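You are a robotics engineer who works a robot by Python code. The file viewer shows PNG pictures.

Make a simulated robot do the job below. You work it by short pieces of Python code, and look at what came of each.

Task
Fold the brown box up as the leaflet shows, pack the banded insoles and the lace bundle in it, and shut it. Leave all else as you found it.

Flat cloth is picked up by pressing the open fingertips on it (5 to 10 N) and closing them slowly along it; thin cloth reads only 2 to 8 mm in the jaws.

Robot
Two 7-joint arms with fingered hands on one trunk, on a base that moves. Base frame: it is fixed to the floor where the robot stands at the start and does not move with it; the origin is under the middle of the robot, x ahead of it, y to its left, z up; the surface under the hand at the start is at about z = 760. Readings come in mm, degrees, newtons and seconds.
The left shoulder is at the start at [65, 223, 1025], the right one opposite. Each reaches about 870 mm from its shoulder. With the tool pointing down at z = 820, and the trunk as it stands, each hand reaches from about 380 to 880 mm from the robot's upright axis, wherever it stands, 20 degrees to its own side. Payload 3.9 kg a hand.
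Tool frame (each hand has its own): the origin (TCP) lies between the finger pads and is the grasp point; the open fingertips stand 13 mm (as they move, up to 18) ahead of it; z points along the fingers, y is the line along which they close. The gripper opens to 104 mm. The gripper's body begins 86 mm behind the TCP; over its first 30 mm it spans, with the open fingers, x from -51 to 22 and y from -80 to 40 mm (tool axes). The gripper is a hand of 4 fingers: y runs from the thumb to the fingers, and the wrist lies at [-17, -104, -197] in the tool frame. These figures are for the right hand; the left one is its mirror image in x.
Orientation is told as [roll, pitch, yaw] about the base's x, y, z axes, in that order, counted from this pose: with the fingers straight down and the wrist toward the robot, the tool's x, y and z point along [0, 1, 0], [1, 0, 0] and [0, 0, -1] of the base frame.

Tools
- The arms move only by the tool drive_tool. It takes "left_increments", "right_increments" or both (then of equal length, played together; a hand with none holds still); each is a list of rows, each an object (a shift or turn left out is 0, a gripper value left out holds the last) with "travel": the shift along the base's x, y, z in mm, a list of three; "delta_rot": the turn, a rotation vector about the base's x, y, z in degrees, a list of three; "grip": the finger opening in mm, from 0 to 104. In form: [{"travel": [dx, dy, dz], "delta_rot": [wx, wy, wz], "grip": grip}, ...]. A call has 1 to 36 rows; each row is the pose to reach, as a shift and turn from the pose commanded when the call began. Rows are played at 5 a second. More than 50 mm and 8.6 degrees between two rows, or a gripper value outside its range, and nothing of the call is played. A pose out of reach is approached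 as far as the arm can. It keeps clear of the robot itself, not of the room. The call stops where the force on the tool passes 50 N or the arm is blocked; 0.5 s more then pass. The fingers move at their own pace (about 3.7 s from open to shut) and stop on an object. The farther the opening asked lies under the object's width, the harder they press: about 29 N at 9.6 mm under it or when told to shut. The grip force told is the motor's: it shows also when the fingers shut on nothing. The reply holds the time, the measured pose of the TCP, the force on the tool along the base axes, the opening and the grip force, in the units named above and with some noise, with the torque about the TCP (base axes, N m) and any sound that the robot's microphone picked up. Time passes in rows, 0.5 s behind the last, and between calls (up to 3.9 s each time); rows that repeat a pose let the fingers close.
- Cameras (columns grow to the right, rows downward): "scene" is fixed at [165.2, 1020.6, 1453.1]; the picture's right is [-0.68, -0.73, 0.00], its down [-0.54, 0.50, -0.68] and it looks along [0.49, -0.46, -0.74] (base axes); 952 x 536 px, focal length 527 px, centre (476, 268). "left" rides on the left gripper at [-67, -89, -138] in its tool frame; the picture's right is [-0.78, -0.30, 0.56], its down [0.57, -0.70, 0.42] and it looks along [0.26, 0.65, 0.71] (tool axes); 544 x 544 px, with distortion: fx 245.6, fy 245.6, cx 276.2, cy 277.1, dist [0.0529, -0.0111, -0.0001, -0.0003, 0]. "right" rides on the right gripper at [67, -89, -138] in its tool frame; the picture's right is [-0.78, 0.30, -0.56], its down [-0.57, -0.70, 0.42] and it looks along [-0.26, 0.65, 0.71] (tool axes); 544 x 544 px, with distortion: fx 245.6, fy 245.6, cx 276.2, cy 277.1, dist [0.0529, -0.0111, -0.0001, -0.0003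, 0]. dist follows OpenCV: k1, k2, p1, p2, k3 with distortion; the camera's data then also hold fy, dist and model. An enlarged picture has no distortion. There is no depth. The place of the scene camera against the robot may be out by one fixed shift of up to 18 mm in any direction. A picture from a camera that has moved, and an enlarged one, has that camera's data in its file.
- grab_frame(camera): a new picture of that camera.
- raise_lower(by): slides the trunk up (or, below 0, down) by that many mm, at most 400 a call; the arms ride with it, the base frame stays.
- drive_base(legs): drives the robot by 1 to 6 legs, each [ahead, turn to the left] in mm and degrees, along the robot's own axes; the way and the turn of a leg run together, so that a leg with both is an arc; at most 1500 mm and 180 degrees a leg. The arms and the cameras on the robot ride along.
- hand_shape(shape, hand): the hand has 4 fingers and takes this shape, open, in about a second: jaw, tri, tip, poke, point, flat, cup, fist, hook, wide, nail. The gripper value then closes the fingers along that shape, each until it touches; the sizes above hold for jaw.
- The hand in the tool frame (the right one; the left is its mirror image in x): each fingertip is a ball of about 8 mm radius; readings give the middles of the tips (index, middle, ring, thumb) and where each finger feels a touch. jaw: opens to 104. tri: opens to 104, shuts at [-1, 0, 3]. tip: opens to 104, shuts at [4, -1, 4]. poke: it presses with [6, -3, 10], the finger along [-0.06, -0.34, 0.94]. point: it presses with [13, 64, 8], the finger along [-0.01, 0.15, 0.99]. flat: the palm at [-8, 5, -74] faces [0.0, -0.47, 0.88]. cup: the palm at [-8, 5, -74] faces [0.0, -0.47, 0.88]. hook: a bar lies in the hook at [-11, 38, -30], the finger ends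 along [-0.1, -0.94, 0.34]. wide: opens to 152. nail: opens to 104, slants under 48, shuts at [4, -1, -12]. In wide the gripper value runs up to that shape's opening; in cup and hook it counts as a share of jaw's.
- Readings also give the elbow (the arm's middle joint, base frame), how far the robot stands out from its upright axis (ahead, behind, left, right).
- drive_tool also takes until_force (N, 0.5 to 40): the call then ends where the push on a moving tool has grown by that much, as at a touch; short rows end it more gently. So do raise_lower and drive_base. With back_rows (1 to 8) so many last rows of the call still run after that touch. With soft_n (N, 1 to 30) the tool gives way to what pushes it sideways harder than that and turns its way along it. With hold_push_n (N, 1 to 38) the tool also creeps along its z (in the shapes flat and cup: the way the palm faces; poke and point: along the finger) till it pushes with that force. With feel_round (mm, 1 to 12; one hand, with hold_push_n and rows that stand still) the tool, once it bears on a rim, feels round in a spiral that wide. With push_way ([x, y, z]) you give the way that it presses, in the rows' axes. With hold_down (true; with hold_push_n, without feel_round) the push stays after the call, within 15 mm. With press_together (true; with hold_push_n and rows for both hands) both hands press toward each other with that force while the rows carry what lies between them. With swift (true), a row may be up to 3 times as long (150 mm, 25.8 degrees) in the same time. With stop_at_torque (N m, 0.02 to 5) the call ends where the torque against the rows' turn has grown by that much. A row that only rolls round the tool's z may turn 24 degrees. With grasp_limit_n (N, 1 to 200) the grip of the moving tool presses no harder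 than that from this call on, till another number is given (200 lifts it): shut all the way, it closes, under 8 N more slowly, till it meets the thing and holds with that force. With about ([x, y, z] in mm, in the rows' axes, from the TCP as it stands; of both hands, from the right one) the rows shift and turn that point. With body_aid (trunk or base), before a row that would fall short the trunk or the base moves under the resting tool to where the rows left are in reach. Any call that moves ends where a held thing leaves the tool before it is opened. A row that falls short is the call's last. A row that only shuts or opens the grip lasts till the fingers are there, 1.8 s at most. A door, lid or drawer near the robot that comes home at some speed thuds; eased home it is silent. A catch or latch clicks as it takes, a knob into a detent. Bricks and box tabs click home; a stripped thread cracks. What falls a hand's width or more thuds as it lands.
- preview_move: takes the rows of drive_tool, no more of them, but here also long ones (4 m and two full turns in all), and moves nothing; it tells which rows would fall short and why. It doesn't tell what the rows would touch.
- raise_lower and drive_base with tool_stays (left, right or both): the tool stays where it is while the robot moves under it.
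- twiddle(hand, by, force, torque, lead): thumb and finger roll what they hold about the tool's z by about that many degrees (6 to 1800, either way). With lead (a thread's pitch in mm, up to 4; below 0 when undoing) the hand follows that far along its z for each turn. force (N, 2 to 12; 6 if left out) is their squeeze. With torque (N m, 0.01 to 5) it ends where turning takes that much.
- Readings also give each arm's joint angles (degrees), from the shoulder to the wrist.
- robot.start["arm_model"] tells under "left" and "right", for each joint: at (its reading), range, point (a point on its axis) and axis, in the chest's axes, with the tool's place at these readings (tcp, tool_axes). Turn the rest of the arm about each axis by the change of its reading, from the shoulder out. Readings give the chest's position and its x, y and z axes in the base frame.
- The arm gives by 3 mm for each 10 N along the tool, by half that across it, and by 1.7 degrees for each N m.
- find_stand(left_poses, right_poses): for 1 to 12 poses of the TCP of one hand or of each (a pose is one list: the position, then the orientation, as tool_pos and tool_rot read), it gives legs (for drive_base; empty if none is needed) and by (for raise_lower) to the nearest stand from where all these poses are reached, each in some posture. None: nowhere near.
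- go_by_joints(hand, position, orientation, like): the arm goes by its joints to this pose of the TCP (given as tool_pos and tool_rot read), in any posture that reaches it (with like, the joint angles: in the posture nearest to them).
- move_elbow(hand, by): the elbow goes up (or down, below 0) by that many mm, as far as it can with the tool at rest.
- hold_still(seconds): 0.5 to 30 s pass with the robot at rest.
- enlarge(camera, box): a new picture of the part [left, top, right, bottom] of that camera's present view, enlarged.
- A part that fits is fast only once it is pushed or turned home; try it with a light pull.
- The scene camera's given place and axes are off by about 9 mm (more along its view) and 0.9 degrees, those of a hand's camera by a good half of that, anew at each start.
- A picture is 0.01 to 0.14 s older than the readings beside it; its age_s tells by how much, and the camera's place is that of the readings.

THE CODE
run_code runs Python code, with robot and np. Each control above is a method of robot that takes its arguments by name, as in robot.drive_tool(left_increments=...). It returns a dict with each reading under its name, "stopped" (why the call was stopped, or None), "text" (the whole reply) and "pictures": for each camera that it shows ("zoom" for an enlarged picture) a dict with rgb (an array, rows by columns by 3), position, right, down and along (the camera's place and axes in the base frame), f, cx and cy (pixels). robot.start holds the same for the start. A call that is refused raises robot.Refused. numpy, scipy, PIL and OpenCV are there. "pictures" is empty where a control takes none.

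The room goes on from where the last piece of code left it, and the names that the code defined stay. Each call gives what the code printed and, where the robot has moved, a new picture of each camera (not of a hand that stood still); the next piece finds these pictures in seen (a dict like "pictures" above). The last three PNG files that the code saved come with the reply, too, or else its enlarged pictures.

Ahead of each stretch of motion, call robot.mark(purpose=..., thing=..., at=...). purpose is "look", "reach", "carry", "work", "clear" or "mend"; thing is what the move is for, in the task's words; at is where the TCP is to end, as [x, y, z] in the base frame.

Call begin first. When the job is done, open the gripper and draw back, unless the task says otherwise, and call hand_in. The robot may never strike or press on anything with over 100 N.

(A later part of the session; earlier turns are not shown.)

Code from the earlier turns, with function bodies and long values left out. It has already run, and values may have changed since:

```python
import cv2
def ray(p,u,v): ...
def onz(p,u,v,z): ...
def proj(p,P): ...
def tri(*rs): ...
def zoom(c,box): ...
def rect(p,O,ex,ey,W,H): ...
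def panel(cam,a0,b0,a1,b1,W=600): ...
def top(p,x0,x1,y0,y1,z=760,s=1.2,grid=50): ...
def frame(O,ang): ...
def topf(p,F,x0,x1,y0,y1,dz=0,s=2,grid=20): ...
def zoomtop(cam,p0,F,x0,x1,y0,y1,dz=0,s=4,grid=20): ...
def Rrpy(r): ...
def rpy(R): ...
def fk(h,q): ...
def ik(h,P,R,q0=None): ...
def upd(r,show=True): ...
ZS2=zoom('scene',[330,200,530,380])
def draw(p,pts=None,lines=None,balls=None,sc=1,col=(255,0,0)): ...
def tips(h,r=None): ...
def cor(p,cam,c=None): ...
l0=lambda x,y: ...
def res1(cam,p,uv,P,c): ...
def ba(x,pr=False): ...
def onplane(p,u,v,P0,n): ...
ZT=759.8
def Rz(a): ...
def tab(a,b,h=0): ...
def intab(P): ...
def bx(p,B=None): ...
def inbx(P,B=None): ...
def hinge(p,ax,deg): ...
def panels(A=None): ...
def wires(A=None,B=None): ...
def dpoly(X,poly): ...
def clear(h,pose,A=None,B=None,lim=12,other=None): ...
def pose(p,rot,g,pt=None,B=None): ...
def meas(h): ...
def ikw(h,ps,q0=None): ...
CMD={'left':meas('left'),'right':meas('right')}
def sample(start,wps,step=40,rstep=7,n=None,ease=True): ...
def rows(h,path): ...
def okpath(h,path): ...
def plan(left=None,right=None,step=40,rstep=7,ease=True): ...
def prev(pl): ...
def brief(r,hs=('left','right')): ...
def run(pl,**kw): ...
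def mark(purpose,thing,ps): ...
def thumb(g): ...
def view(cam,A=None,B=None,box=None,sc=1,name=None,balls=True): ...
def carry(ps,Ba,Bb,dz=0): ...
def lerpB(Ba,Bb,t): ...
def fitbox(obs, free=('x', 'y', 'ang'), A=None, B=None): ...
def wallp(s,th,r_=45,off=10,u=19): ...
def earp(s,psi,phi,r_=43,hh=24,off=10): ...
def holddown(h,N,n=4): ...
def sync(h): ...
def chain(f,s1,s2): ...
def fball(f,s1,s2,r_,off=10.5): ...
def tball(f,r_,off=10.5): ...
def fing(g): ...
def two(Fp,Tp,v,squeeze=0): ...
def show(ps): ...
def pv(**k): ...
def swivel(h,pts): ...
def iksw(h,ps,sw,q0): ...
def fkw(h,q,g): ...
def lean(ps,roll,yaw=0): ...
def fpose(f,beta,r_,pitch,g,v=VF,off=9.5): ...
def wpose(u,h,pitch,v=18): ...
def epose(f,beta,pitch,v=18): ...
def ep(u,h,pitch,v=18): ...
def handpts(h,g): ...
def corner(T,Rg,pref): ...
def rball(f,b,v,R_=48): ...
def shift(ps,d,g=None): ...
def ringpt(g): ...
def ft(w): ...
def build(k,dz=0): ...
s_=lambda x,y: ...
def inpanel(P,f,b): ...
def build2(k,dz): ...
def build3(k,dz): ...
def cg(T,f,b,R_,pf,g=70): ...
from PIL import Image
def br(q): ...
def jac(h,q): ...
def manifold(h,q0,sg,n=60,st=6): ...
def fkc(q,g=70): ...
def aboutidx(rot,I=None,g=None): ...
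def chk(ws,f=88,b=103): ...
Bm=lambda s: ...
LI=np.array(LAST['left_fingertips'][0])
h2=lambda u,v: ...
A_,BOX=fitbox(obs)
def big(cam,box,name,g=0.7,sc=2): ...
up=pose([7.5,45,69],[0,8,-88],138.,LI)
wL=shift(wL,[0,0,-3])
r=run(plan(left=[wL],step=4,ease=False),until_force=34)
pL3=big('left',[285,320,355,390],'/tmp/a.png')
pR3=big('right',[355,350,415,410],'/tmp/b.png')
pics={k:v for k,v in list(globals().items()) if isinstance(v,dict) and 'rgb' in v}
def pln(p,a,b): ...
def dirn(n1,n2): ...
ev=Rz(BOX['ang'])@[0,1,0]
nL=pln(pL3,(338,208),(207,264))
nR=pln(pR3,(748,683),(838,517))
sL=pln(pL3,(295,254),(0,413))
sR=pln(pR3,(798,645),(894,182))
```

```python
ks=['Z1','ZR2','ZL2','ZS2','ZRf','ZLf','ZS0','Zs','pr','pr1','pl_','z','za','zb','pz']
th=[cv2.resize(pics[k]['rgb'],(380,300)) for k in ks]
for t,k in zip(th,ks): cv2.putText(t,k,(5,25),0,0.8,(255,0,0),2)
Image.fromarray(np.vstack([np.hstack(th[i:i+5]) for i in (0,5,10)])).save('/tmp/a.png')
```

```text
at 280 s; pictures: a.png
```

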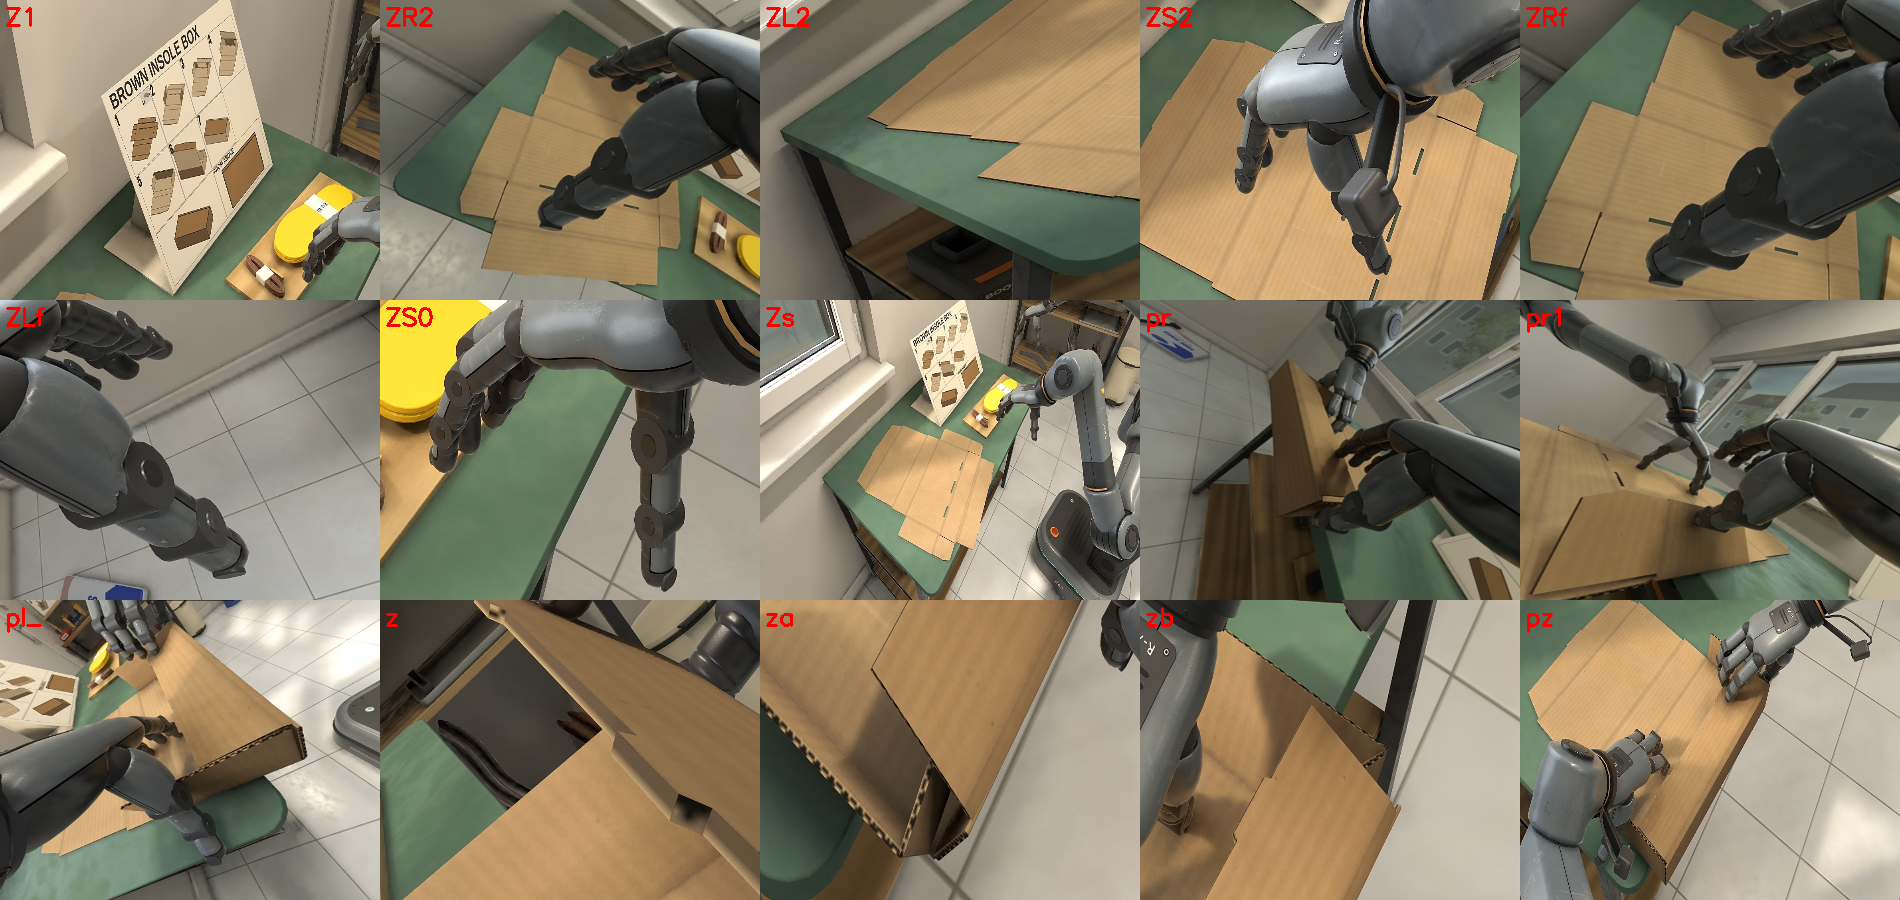

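```python
Image.fromarray(pics['z']['rgb']).resize((1088,1088),Image.LANCZOS).point(lambda x:255*(x/255)**.7).save('/tmp/a.png')
q=cor(ZS2,'scene');A=onz(q,(1422-1140)*952/380,150*536/300,ZT+2.7);B=onz(q,(1374-1140)*952/380,295*536/300,ZT+2.7)
an=np.degrees(np.arctan2(*(B-A)[[1,0]]))-90;print(A,B,an)
Image.fromarray(topf(q,frame(A,an),-140,20,-70,140,s=7,grid=20)).save('/tmp/b.png')
Image.fromarray(pics['zb']['rgb']).resize((1904,1072),Image.LANCZOS).save('/tmp/c.png')
```

```text
[524.9 579.2 762.5] [446.6 743.9 762.5] 25.43321552754867
at 280 s; pictures: a.png, b.png, c.png
```

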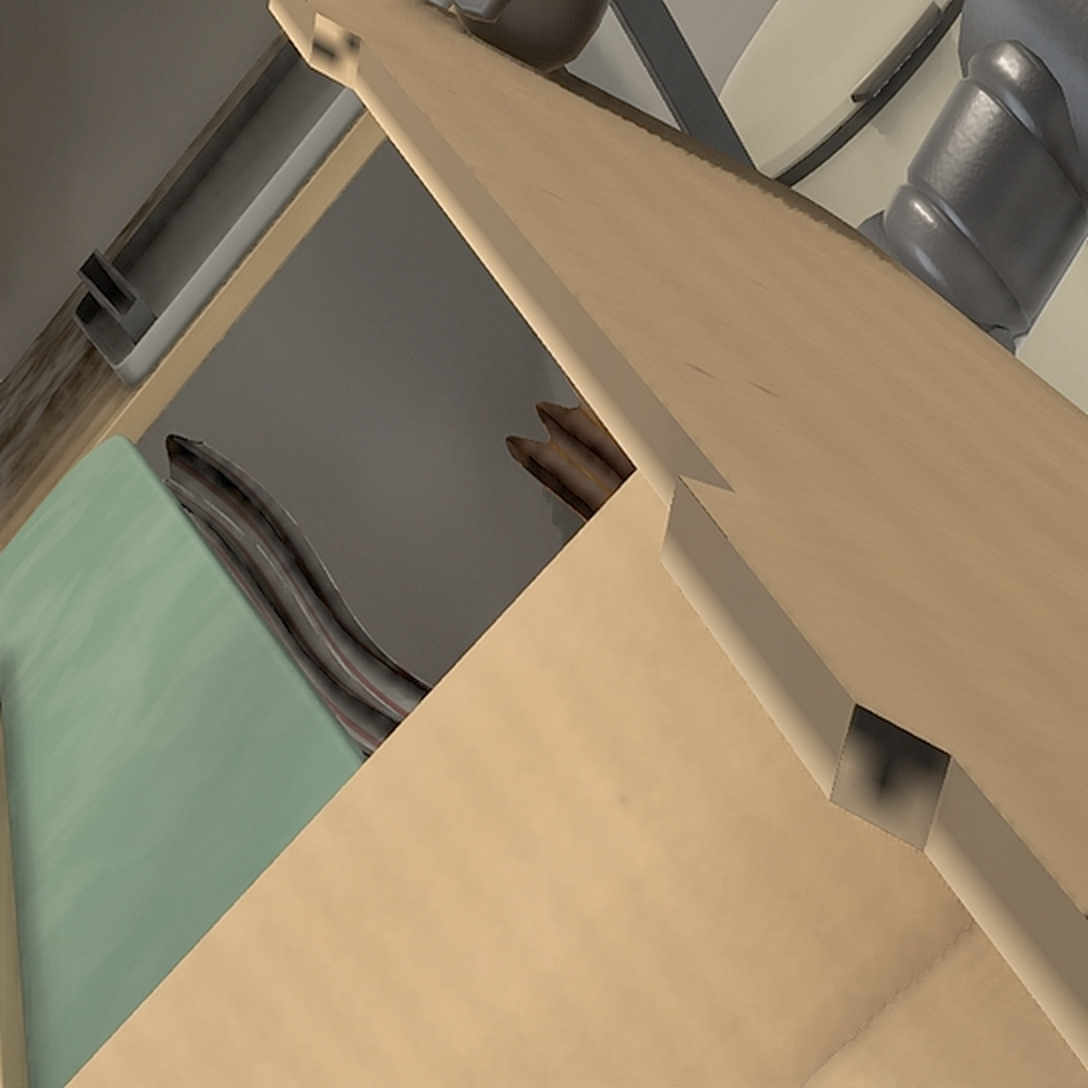

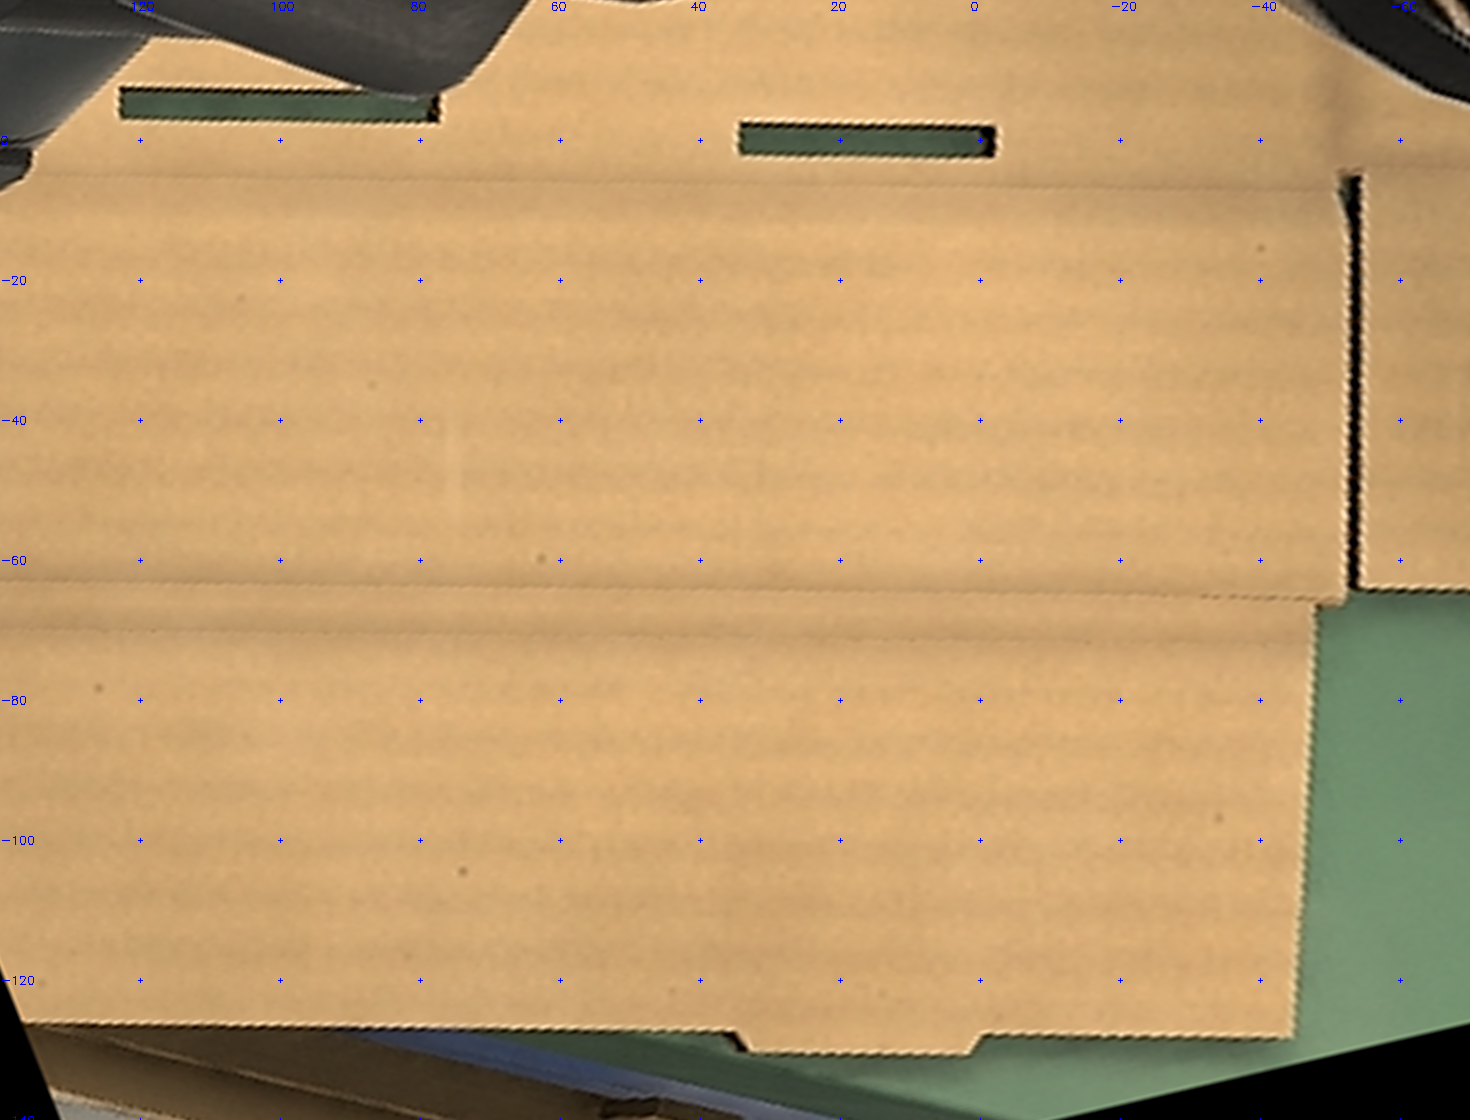

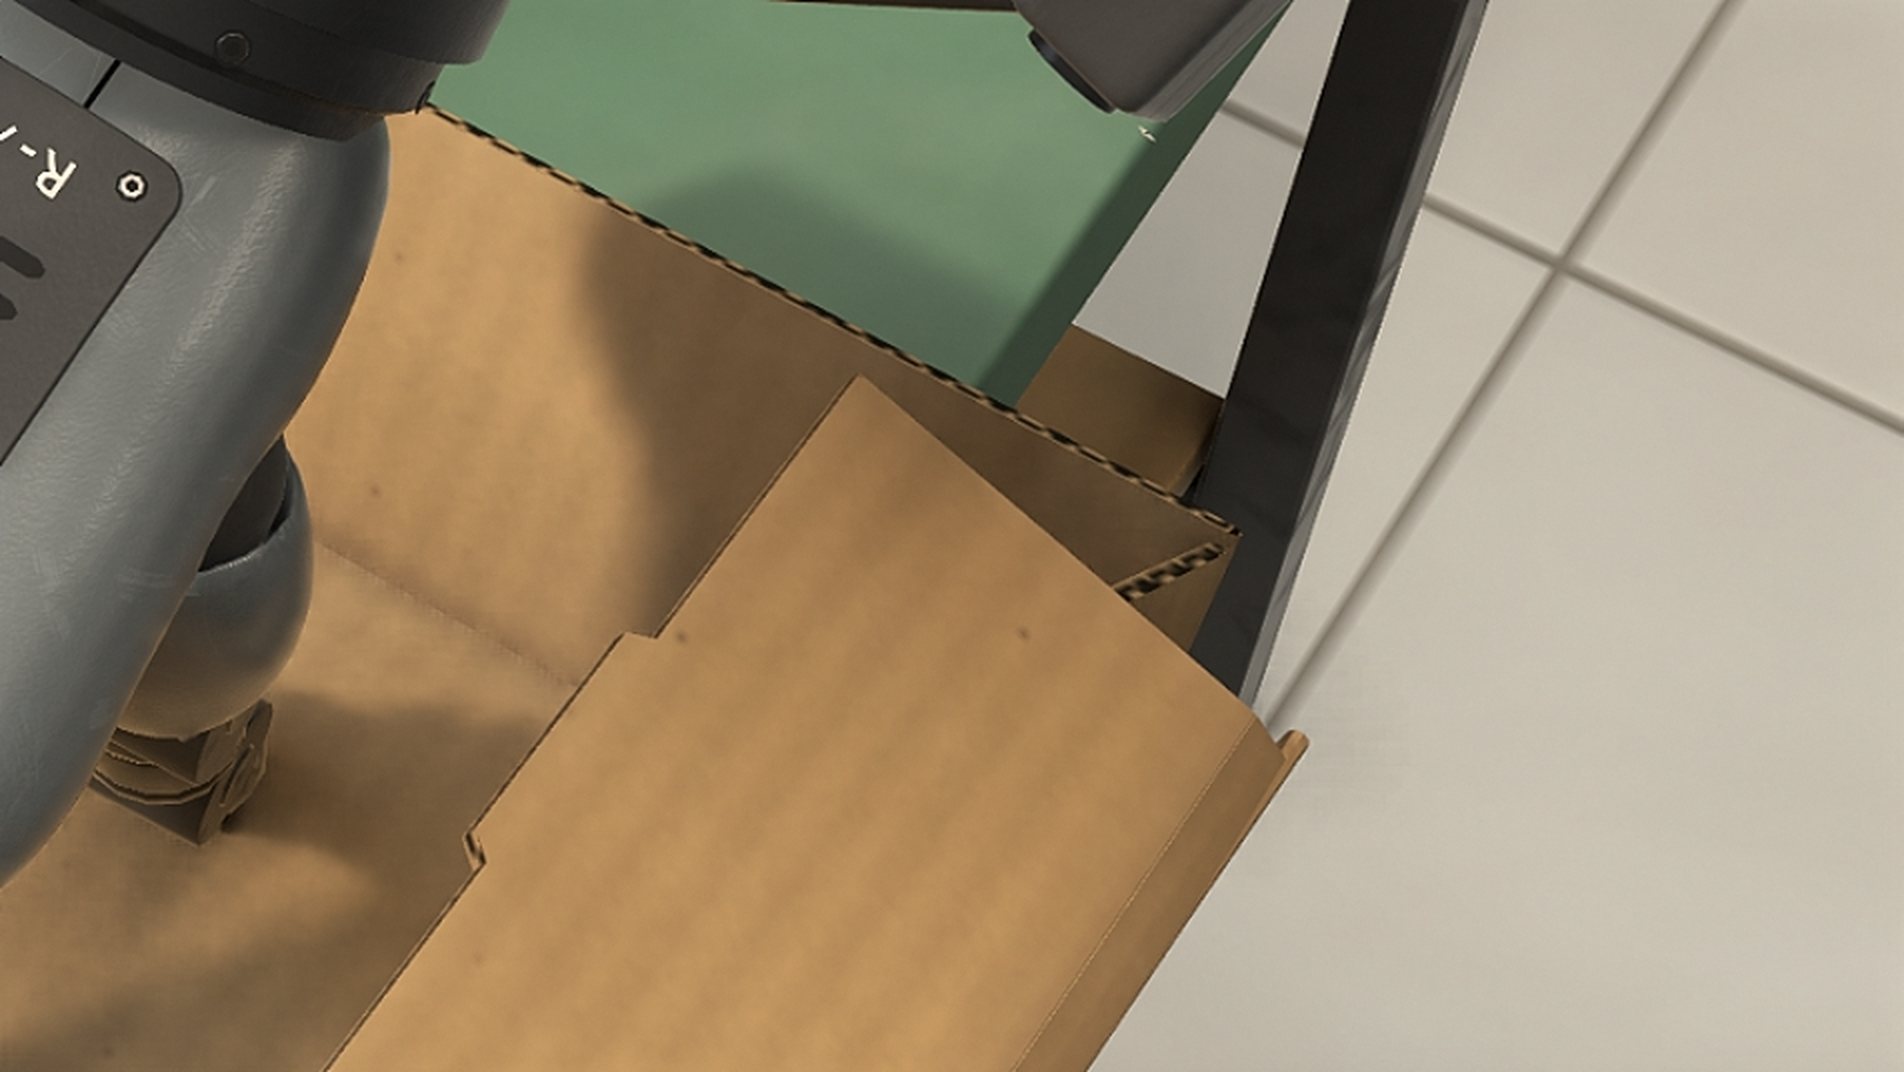

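```python
CMD['right']=(meas('right')[0]+Rz(BOX['ang'])@[-1,0,-4],CMD['right'][1],0.)
e=shift(CMD['right'],[6.5,0,6],18.);mark('work','brown box',e)
r=run({'right':[shift(CMD['right'],[2,0,2],18.),shift(CMD['right'],[4.5,0,4],18.),e,e]},grasp_limit_n=200)
big('right',[355,350,425,420],'/tmp/c.png')
heard=lambda r:[l for l in r['text'].split('\n') if 'sound' in l.lower() or 'click' in l.lower() or 'hear' in l.lower()]
print(heard(r))
if not heard(r):
    CMD['left']=wL;mark('work','brown box',up)
    r=run(plan(left=[up],step=2.5,ease=False));CMD['left']=up;print(heard(r))
pL3=big('left',[285,320,355,390],'/tmp/a.png');pR3=big('right',[355,350,425,420],'/tmp/b.png')
```

```text
t 281.7 stopped: None {'left_touch': [[-18.6, 83.6, -4.0], None, None, None], 'right_touch': [None, None, None, [-0.3, -8.0, 0.9]], "right joints allow a turn about the tool's z of": [130.0, -140.0]}
  left box [ 19.6 121.8  63.5] rot [ -0.1   2.6 -88.1] F(box) [-0.7 -0.2 32.9] gap 137.1 gf 0.1 err [-0.8 -4.2  4.3]
    tips [[8.3, 43.7, 69.2], [33.1, 44.2, 67.1], [58.8, 46.2, 69.9], [18.2, 199.4, 76.6]] q [  90.   57. -121.   75.  -18.   48.   83.]
  right box [  5.8 -89.9  21.7] rot [0.3 9.9 7. ] F(box) [-4.  -0.   2.1] gap 16.1 gf 0.1 err [-0.5 -0.3 -0.2]
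    tips [[19.7, -80.1, 15.5], [20.6, -99.0, 16.8], [21.3, -119.8, 20.1], [-9.7, -92.0, 21.7]] q [ 42.  40. -58. 106.  33. -78.  63.]
[]
t 285.0 stopped: None {'left_touch': [[-17.6, 75.9, 1.6], None, None, None], "left joints allow a turn about the tool's z of": [290.0, -40.0]}
  left box [ 20.7 121.2  73.8] rot [ -0.    7.4 -87.8] F(box) [ 0.8 -0.8  3.3] gap 137.0 gf 0.1 err [1.  0.7 2.5]
    tips [[9.0, 50.9, 69.2], [34.6, 43.7, 70.9], [60.3, 45.5, 73.8], [18.9, 197.4, 93.4]] q [  96.   56. -124.   78.  -22.   47.   89.]
  right box [  9.7 -90.1  20.7] rot [ 0.2 10.2  7. ] F(box) [ 0.4  0.4 -0.3] gap 16.1 gf 0.1 err [ 3.4 -0.4 -1.2]
    tips [[23.6, -80.3, 14.4], [25.9, -99.1, 14.0], [29.3, -120.3, 17.0], [-6.5, -92.6, 20.4]] q [ 42.  40. -58. 106.  33. -78.  63.]
[]
at 285 s; pictures: scene, right, left, c.png, a.png, b.png
```

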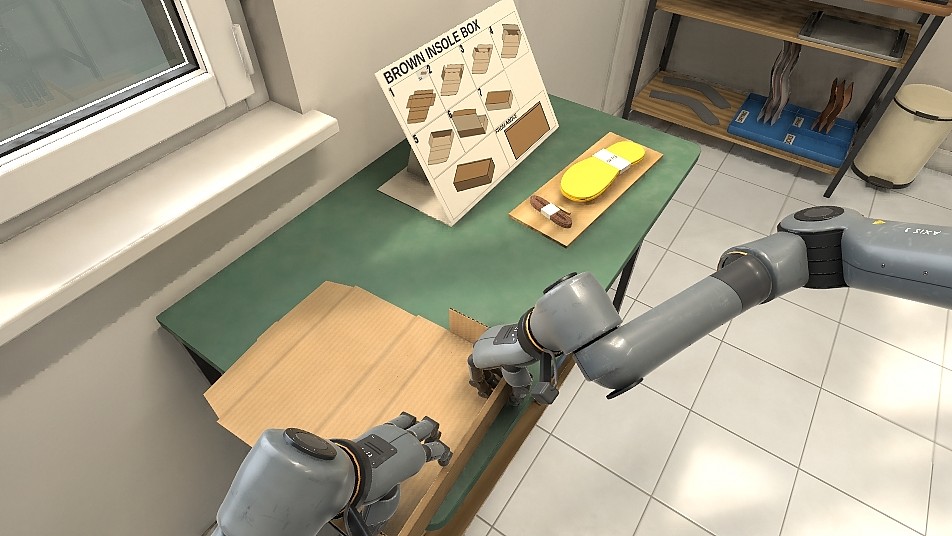

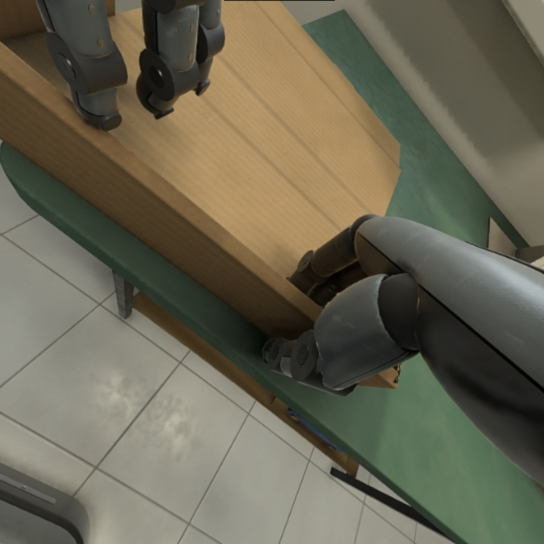

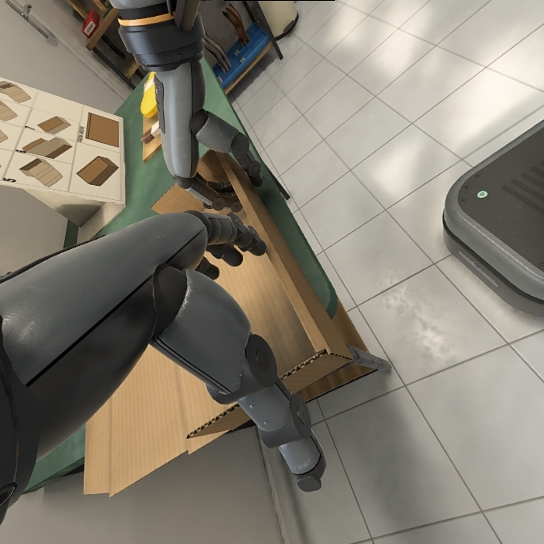

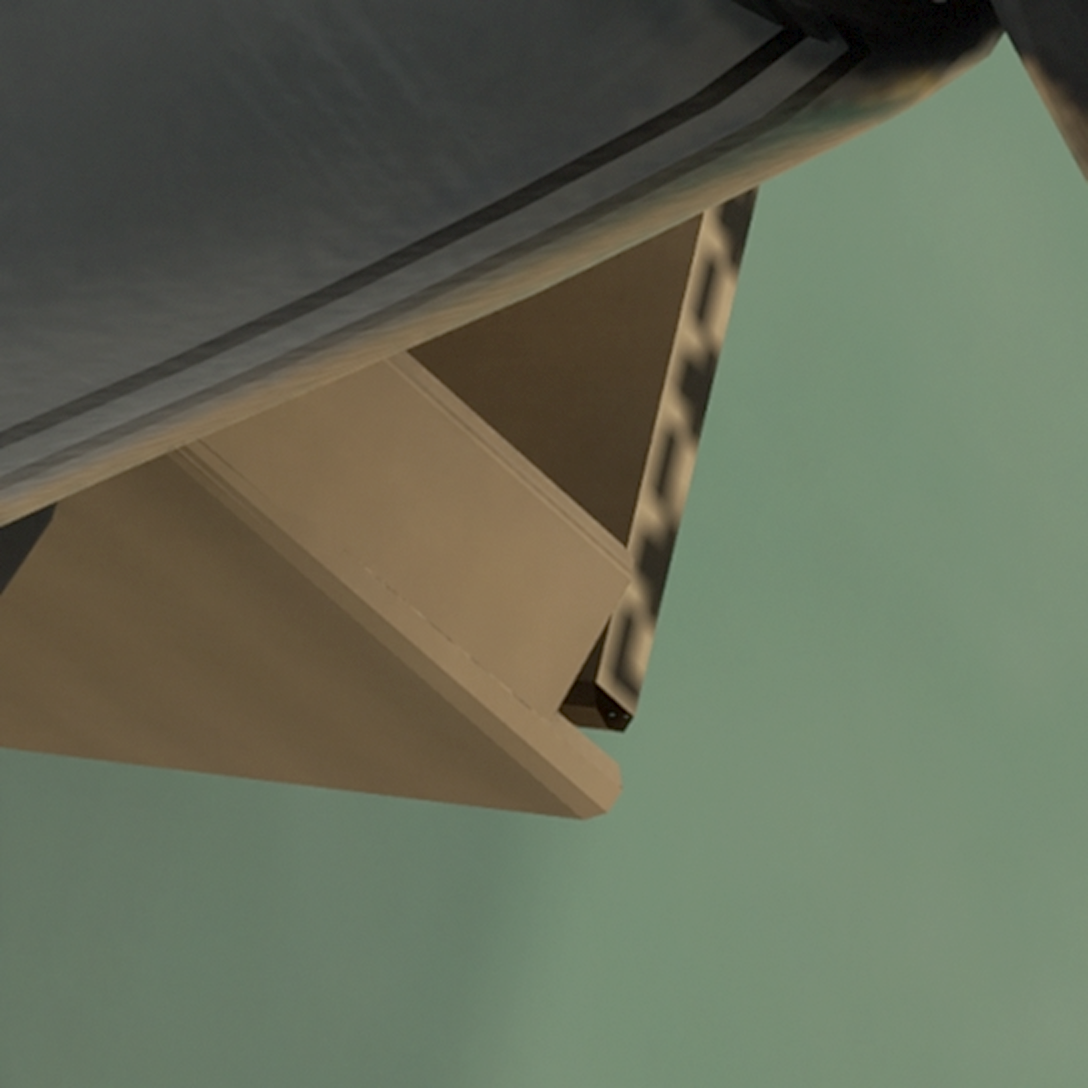

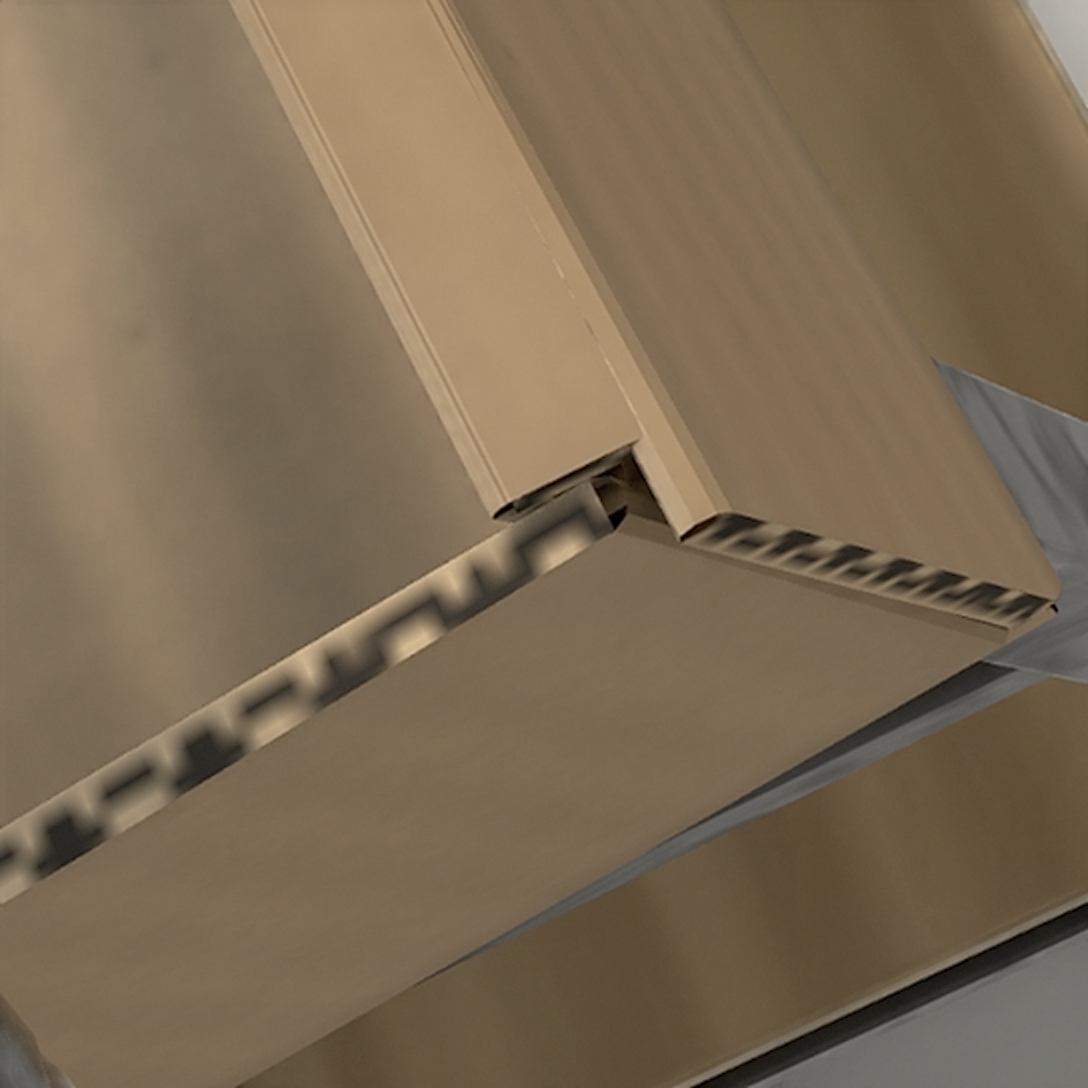

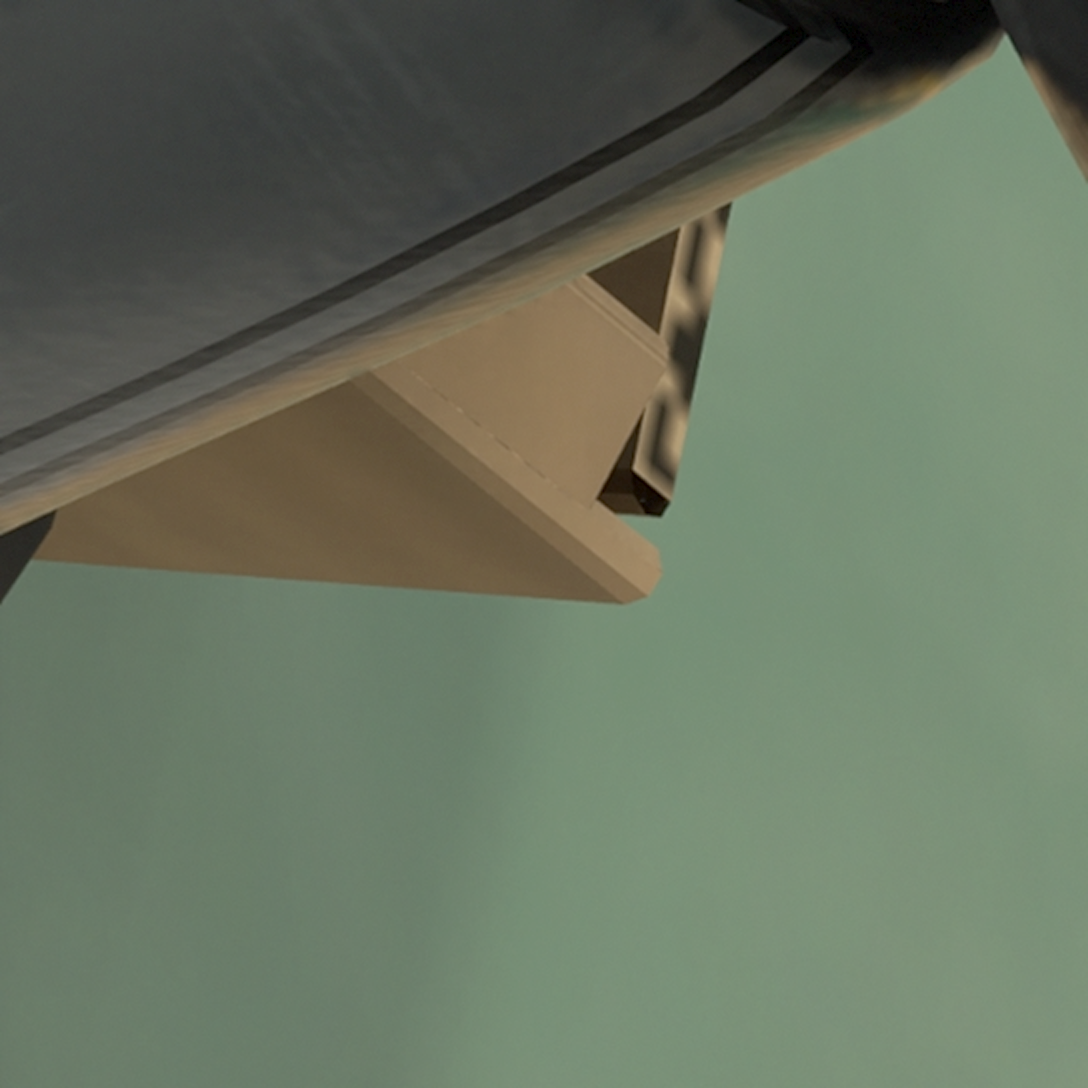

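```python
up=pose([8,47,70.5],[0,8,-124],138.,LI)
print(pv(left=[up]),clear('left',up,other=meas('right')))
mark('look','brown box',up);r=run(plan(left=[up]));print(heard(r))
p=view('left',sc=2,name='/tmp/a.png',balls=False)
c=proj(p,bx([8,84,3]))[0];print(c,inbx(p['position']))
pL3=big('left',[c[0]-45,c[1]-45,c[0]+45,c[1]+45],'/tmp/b.png',0.5)
```

```text
8/1 every row is in reach ['front-index 5', 'strip-index 2', 'inner-index 2']
t 287.7 stopped: None {"left joints allow a turn about the tool's z of": [30.0, -80.0]}
  left box [ 61.3 101.2  73.4] rot [   0.2    8.  -124.1] F(box) [0.4 0.6 0.1] gap 138.2 gf 0.1 err [-1.   0.2  0.6]
    tips [[6.2, 45.9, 71.8], [26.7, 30.5, 69.8], [48.4, 16.8, 72.7], [103.9, 164.6, 93.7]] q [  90.   36. -120.   45.  -22.   76.   59.]
  right box [ 10.8 -90.   19.6] rot [ 0.2 10.2  7. ] F(box) [0. 1. 0.] gap 16.4 gf 0.1 err [ 4.6 -0.4 -2.3]
    tips [[24.8, -80.2, 13.3], [28.0, -98.6, 12.8], [30.9, -119.1, 16.7], [-6.3, -91.7, 19.4]] q [ 42.  40. -58. 106.  33. -78.  63.]
[]
[318.  279.5] [ 44.1 198.9 223.2]
at 288 s; pictures: scene, left, a.png, b.png
```

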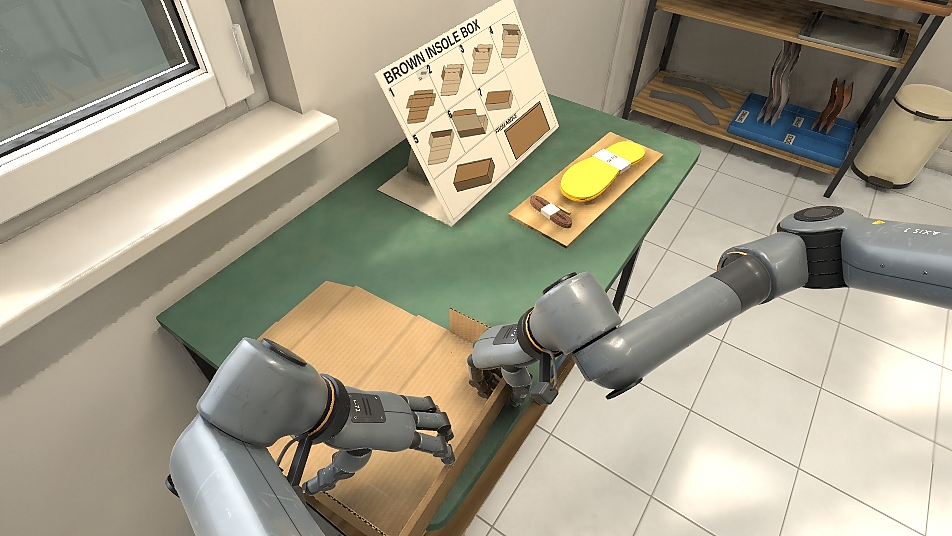

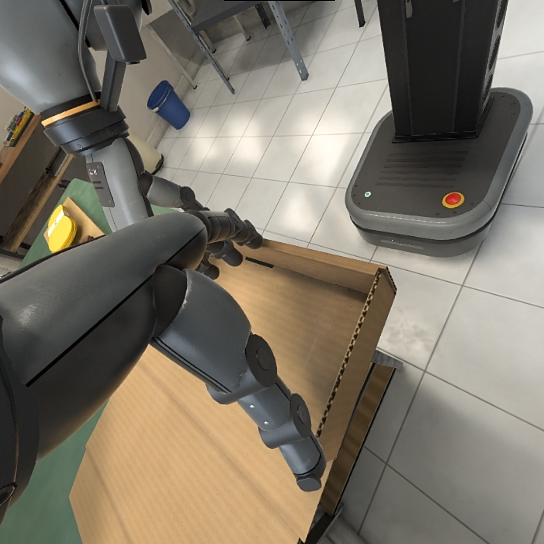

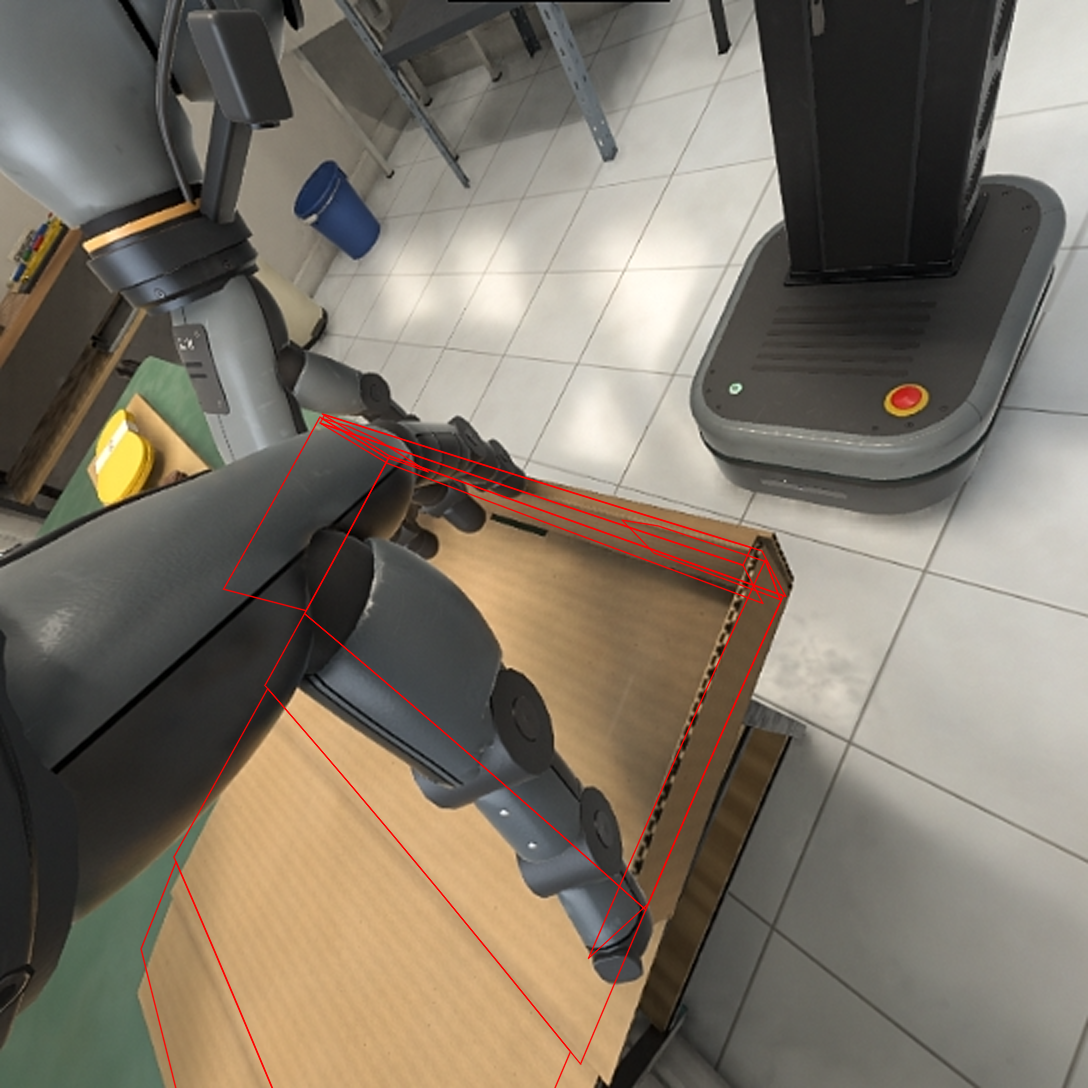

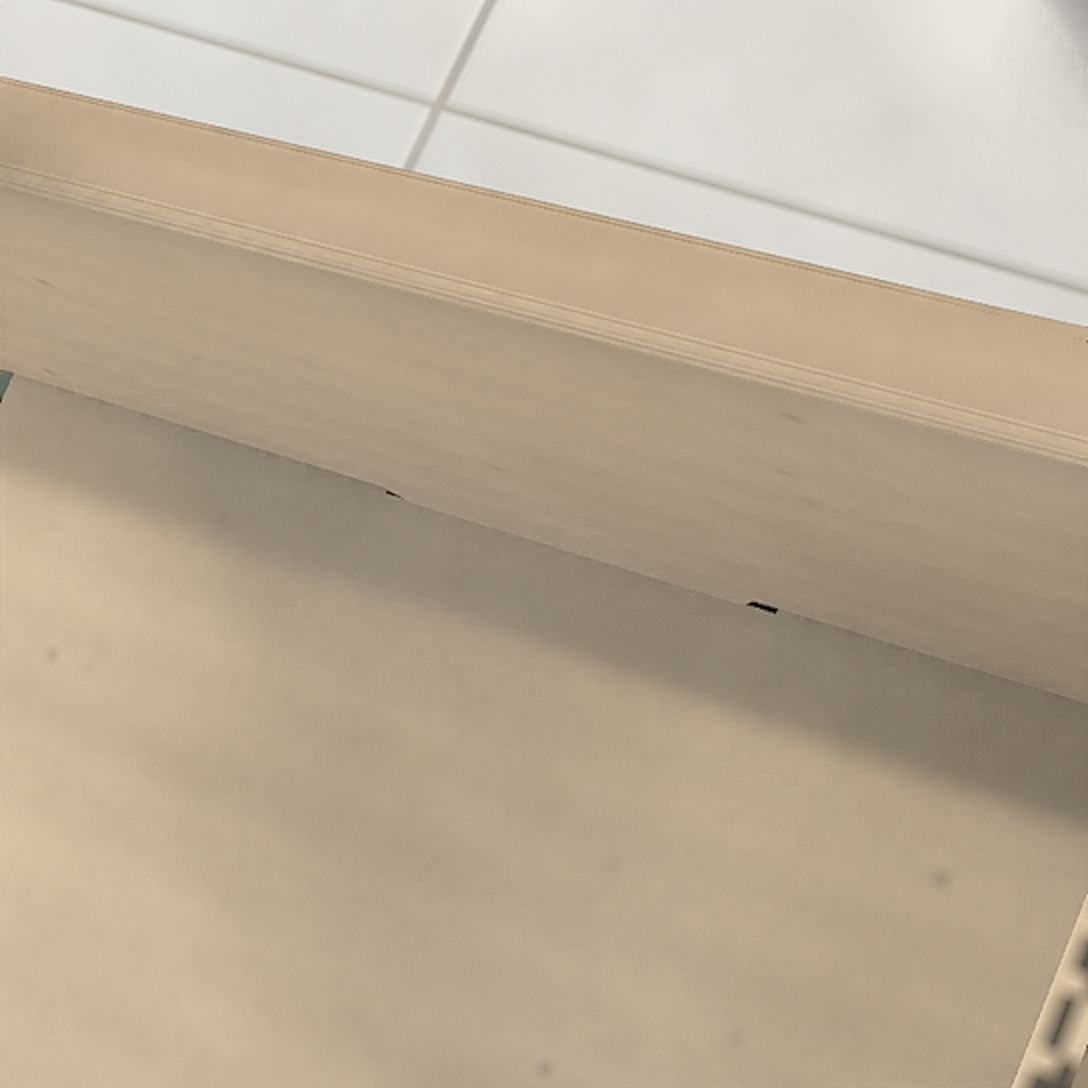

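```python
for nm,q in(('a',(762,607)),('b',(392,493))):
    o,d=ray(pL3,*h2(*q));c=proj(p,o+d*200)[0]
    big('left',[c[0]-12,c[1]-12,c[0]+12,c[1]+12],f'/tmp/{nm}.png',0.5)
big('left',[230,235,290,295],'/tmp/c.png',0.5);
```

```text
at 288 s; pictures: a.png, b.png, c.png
```

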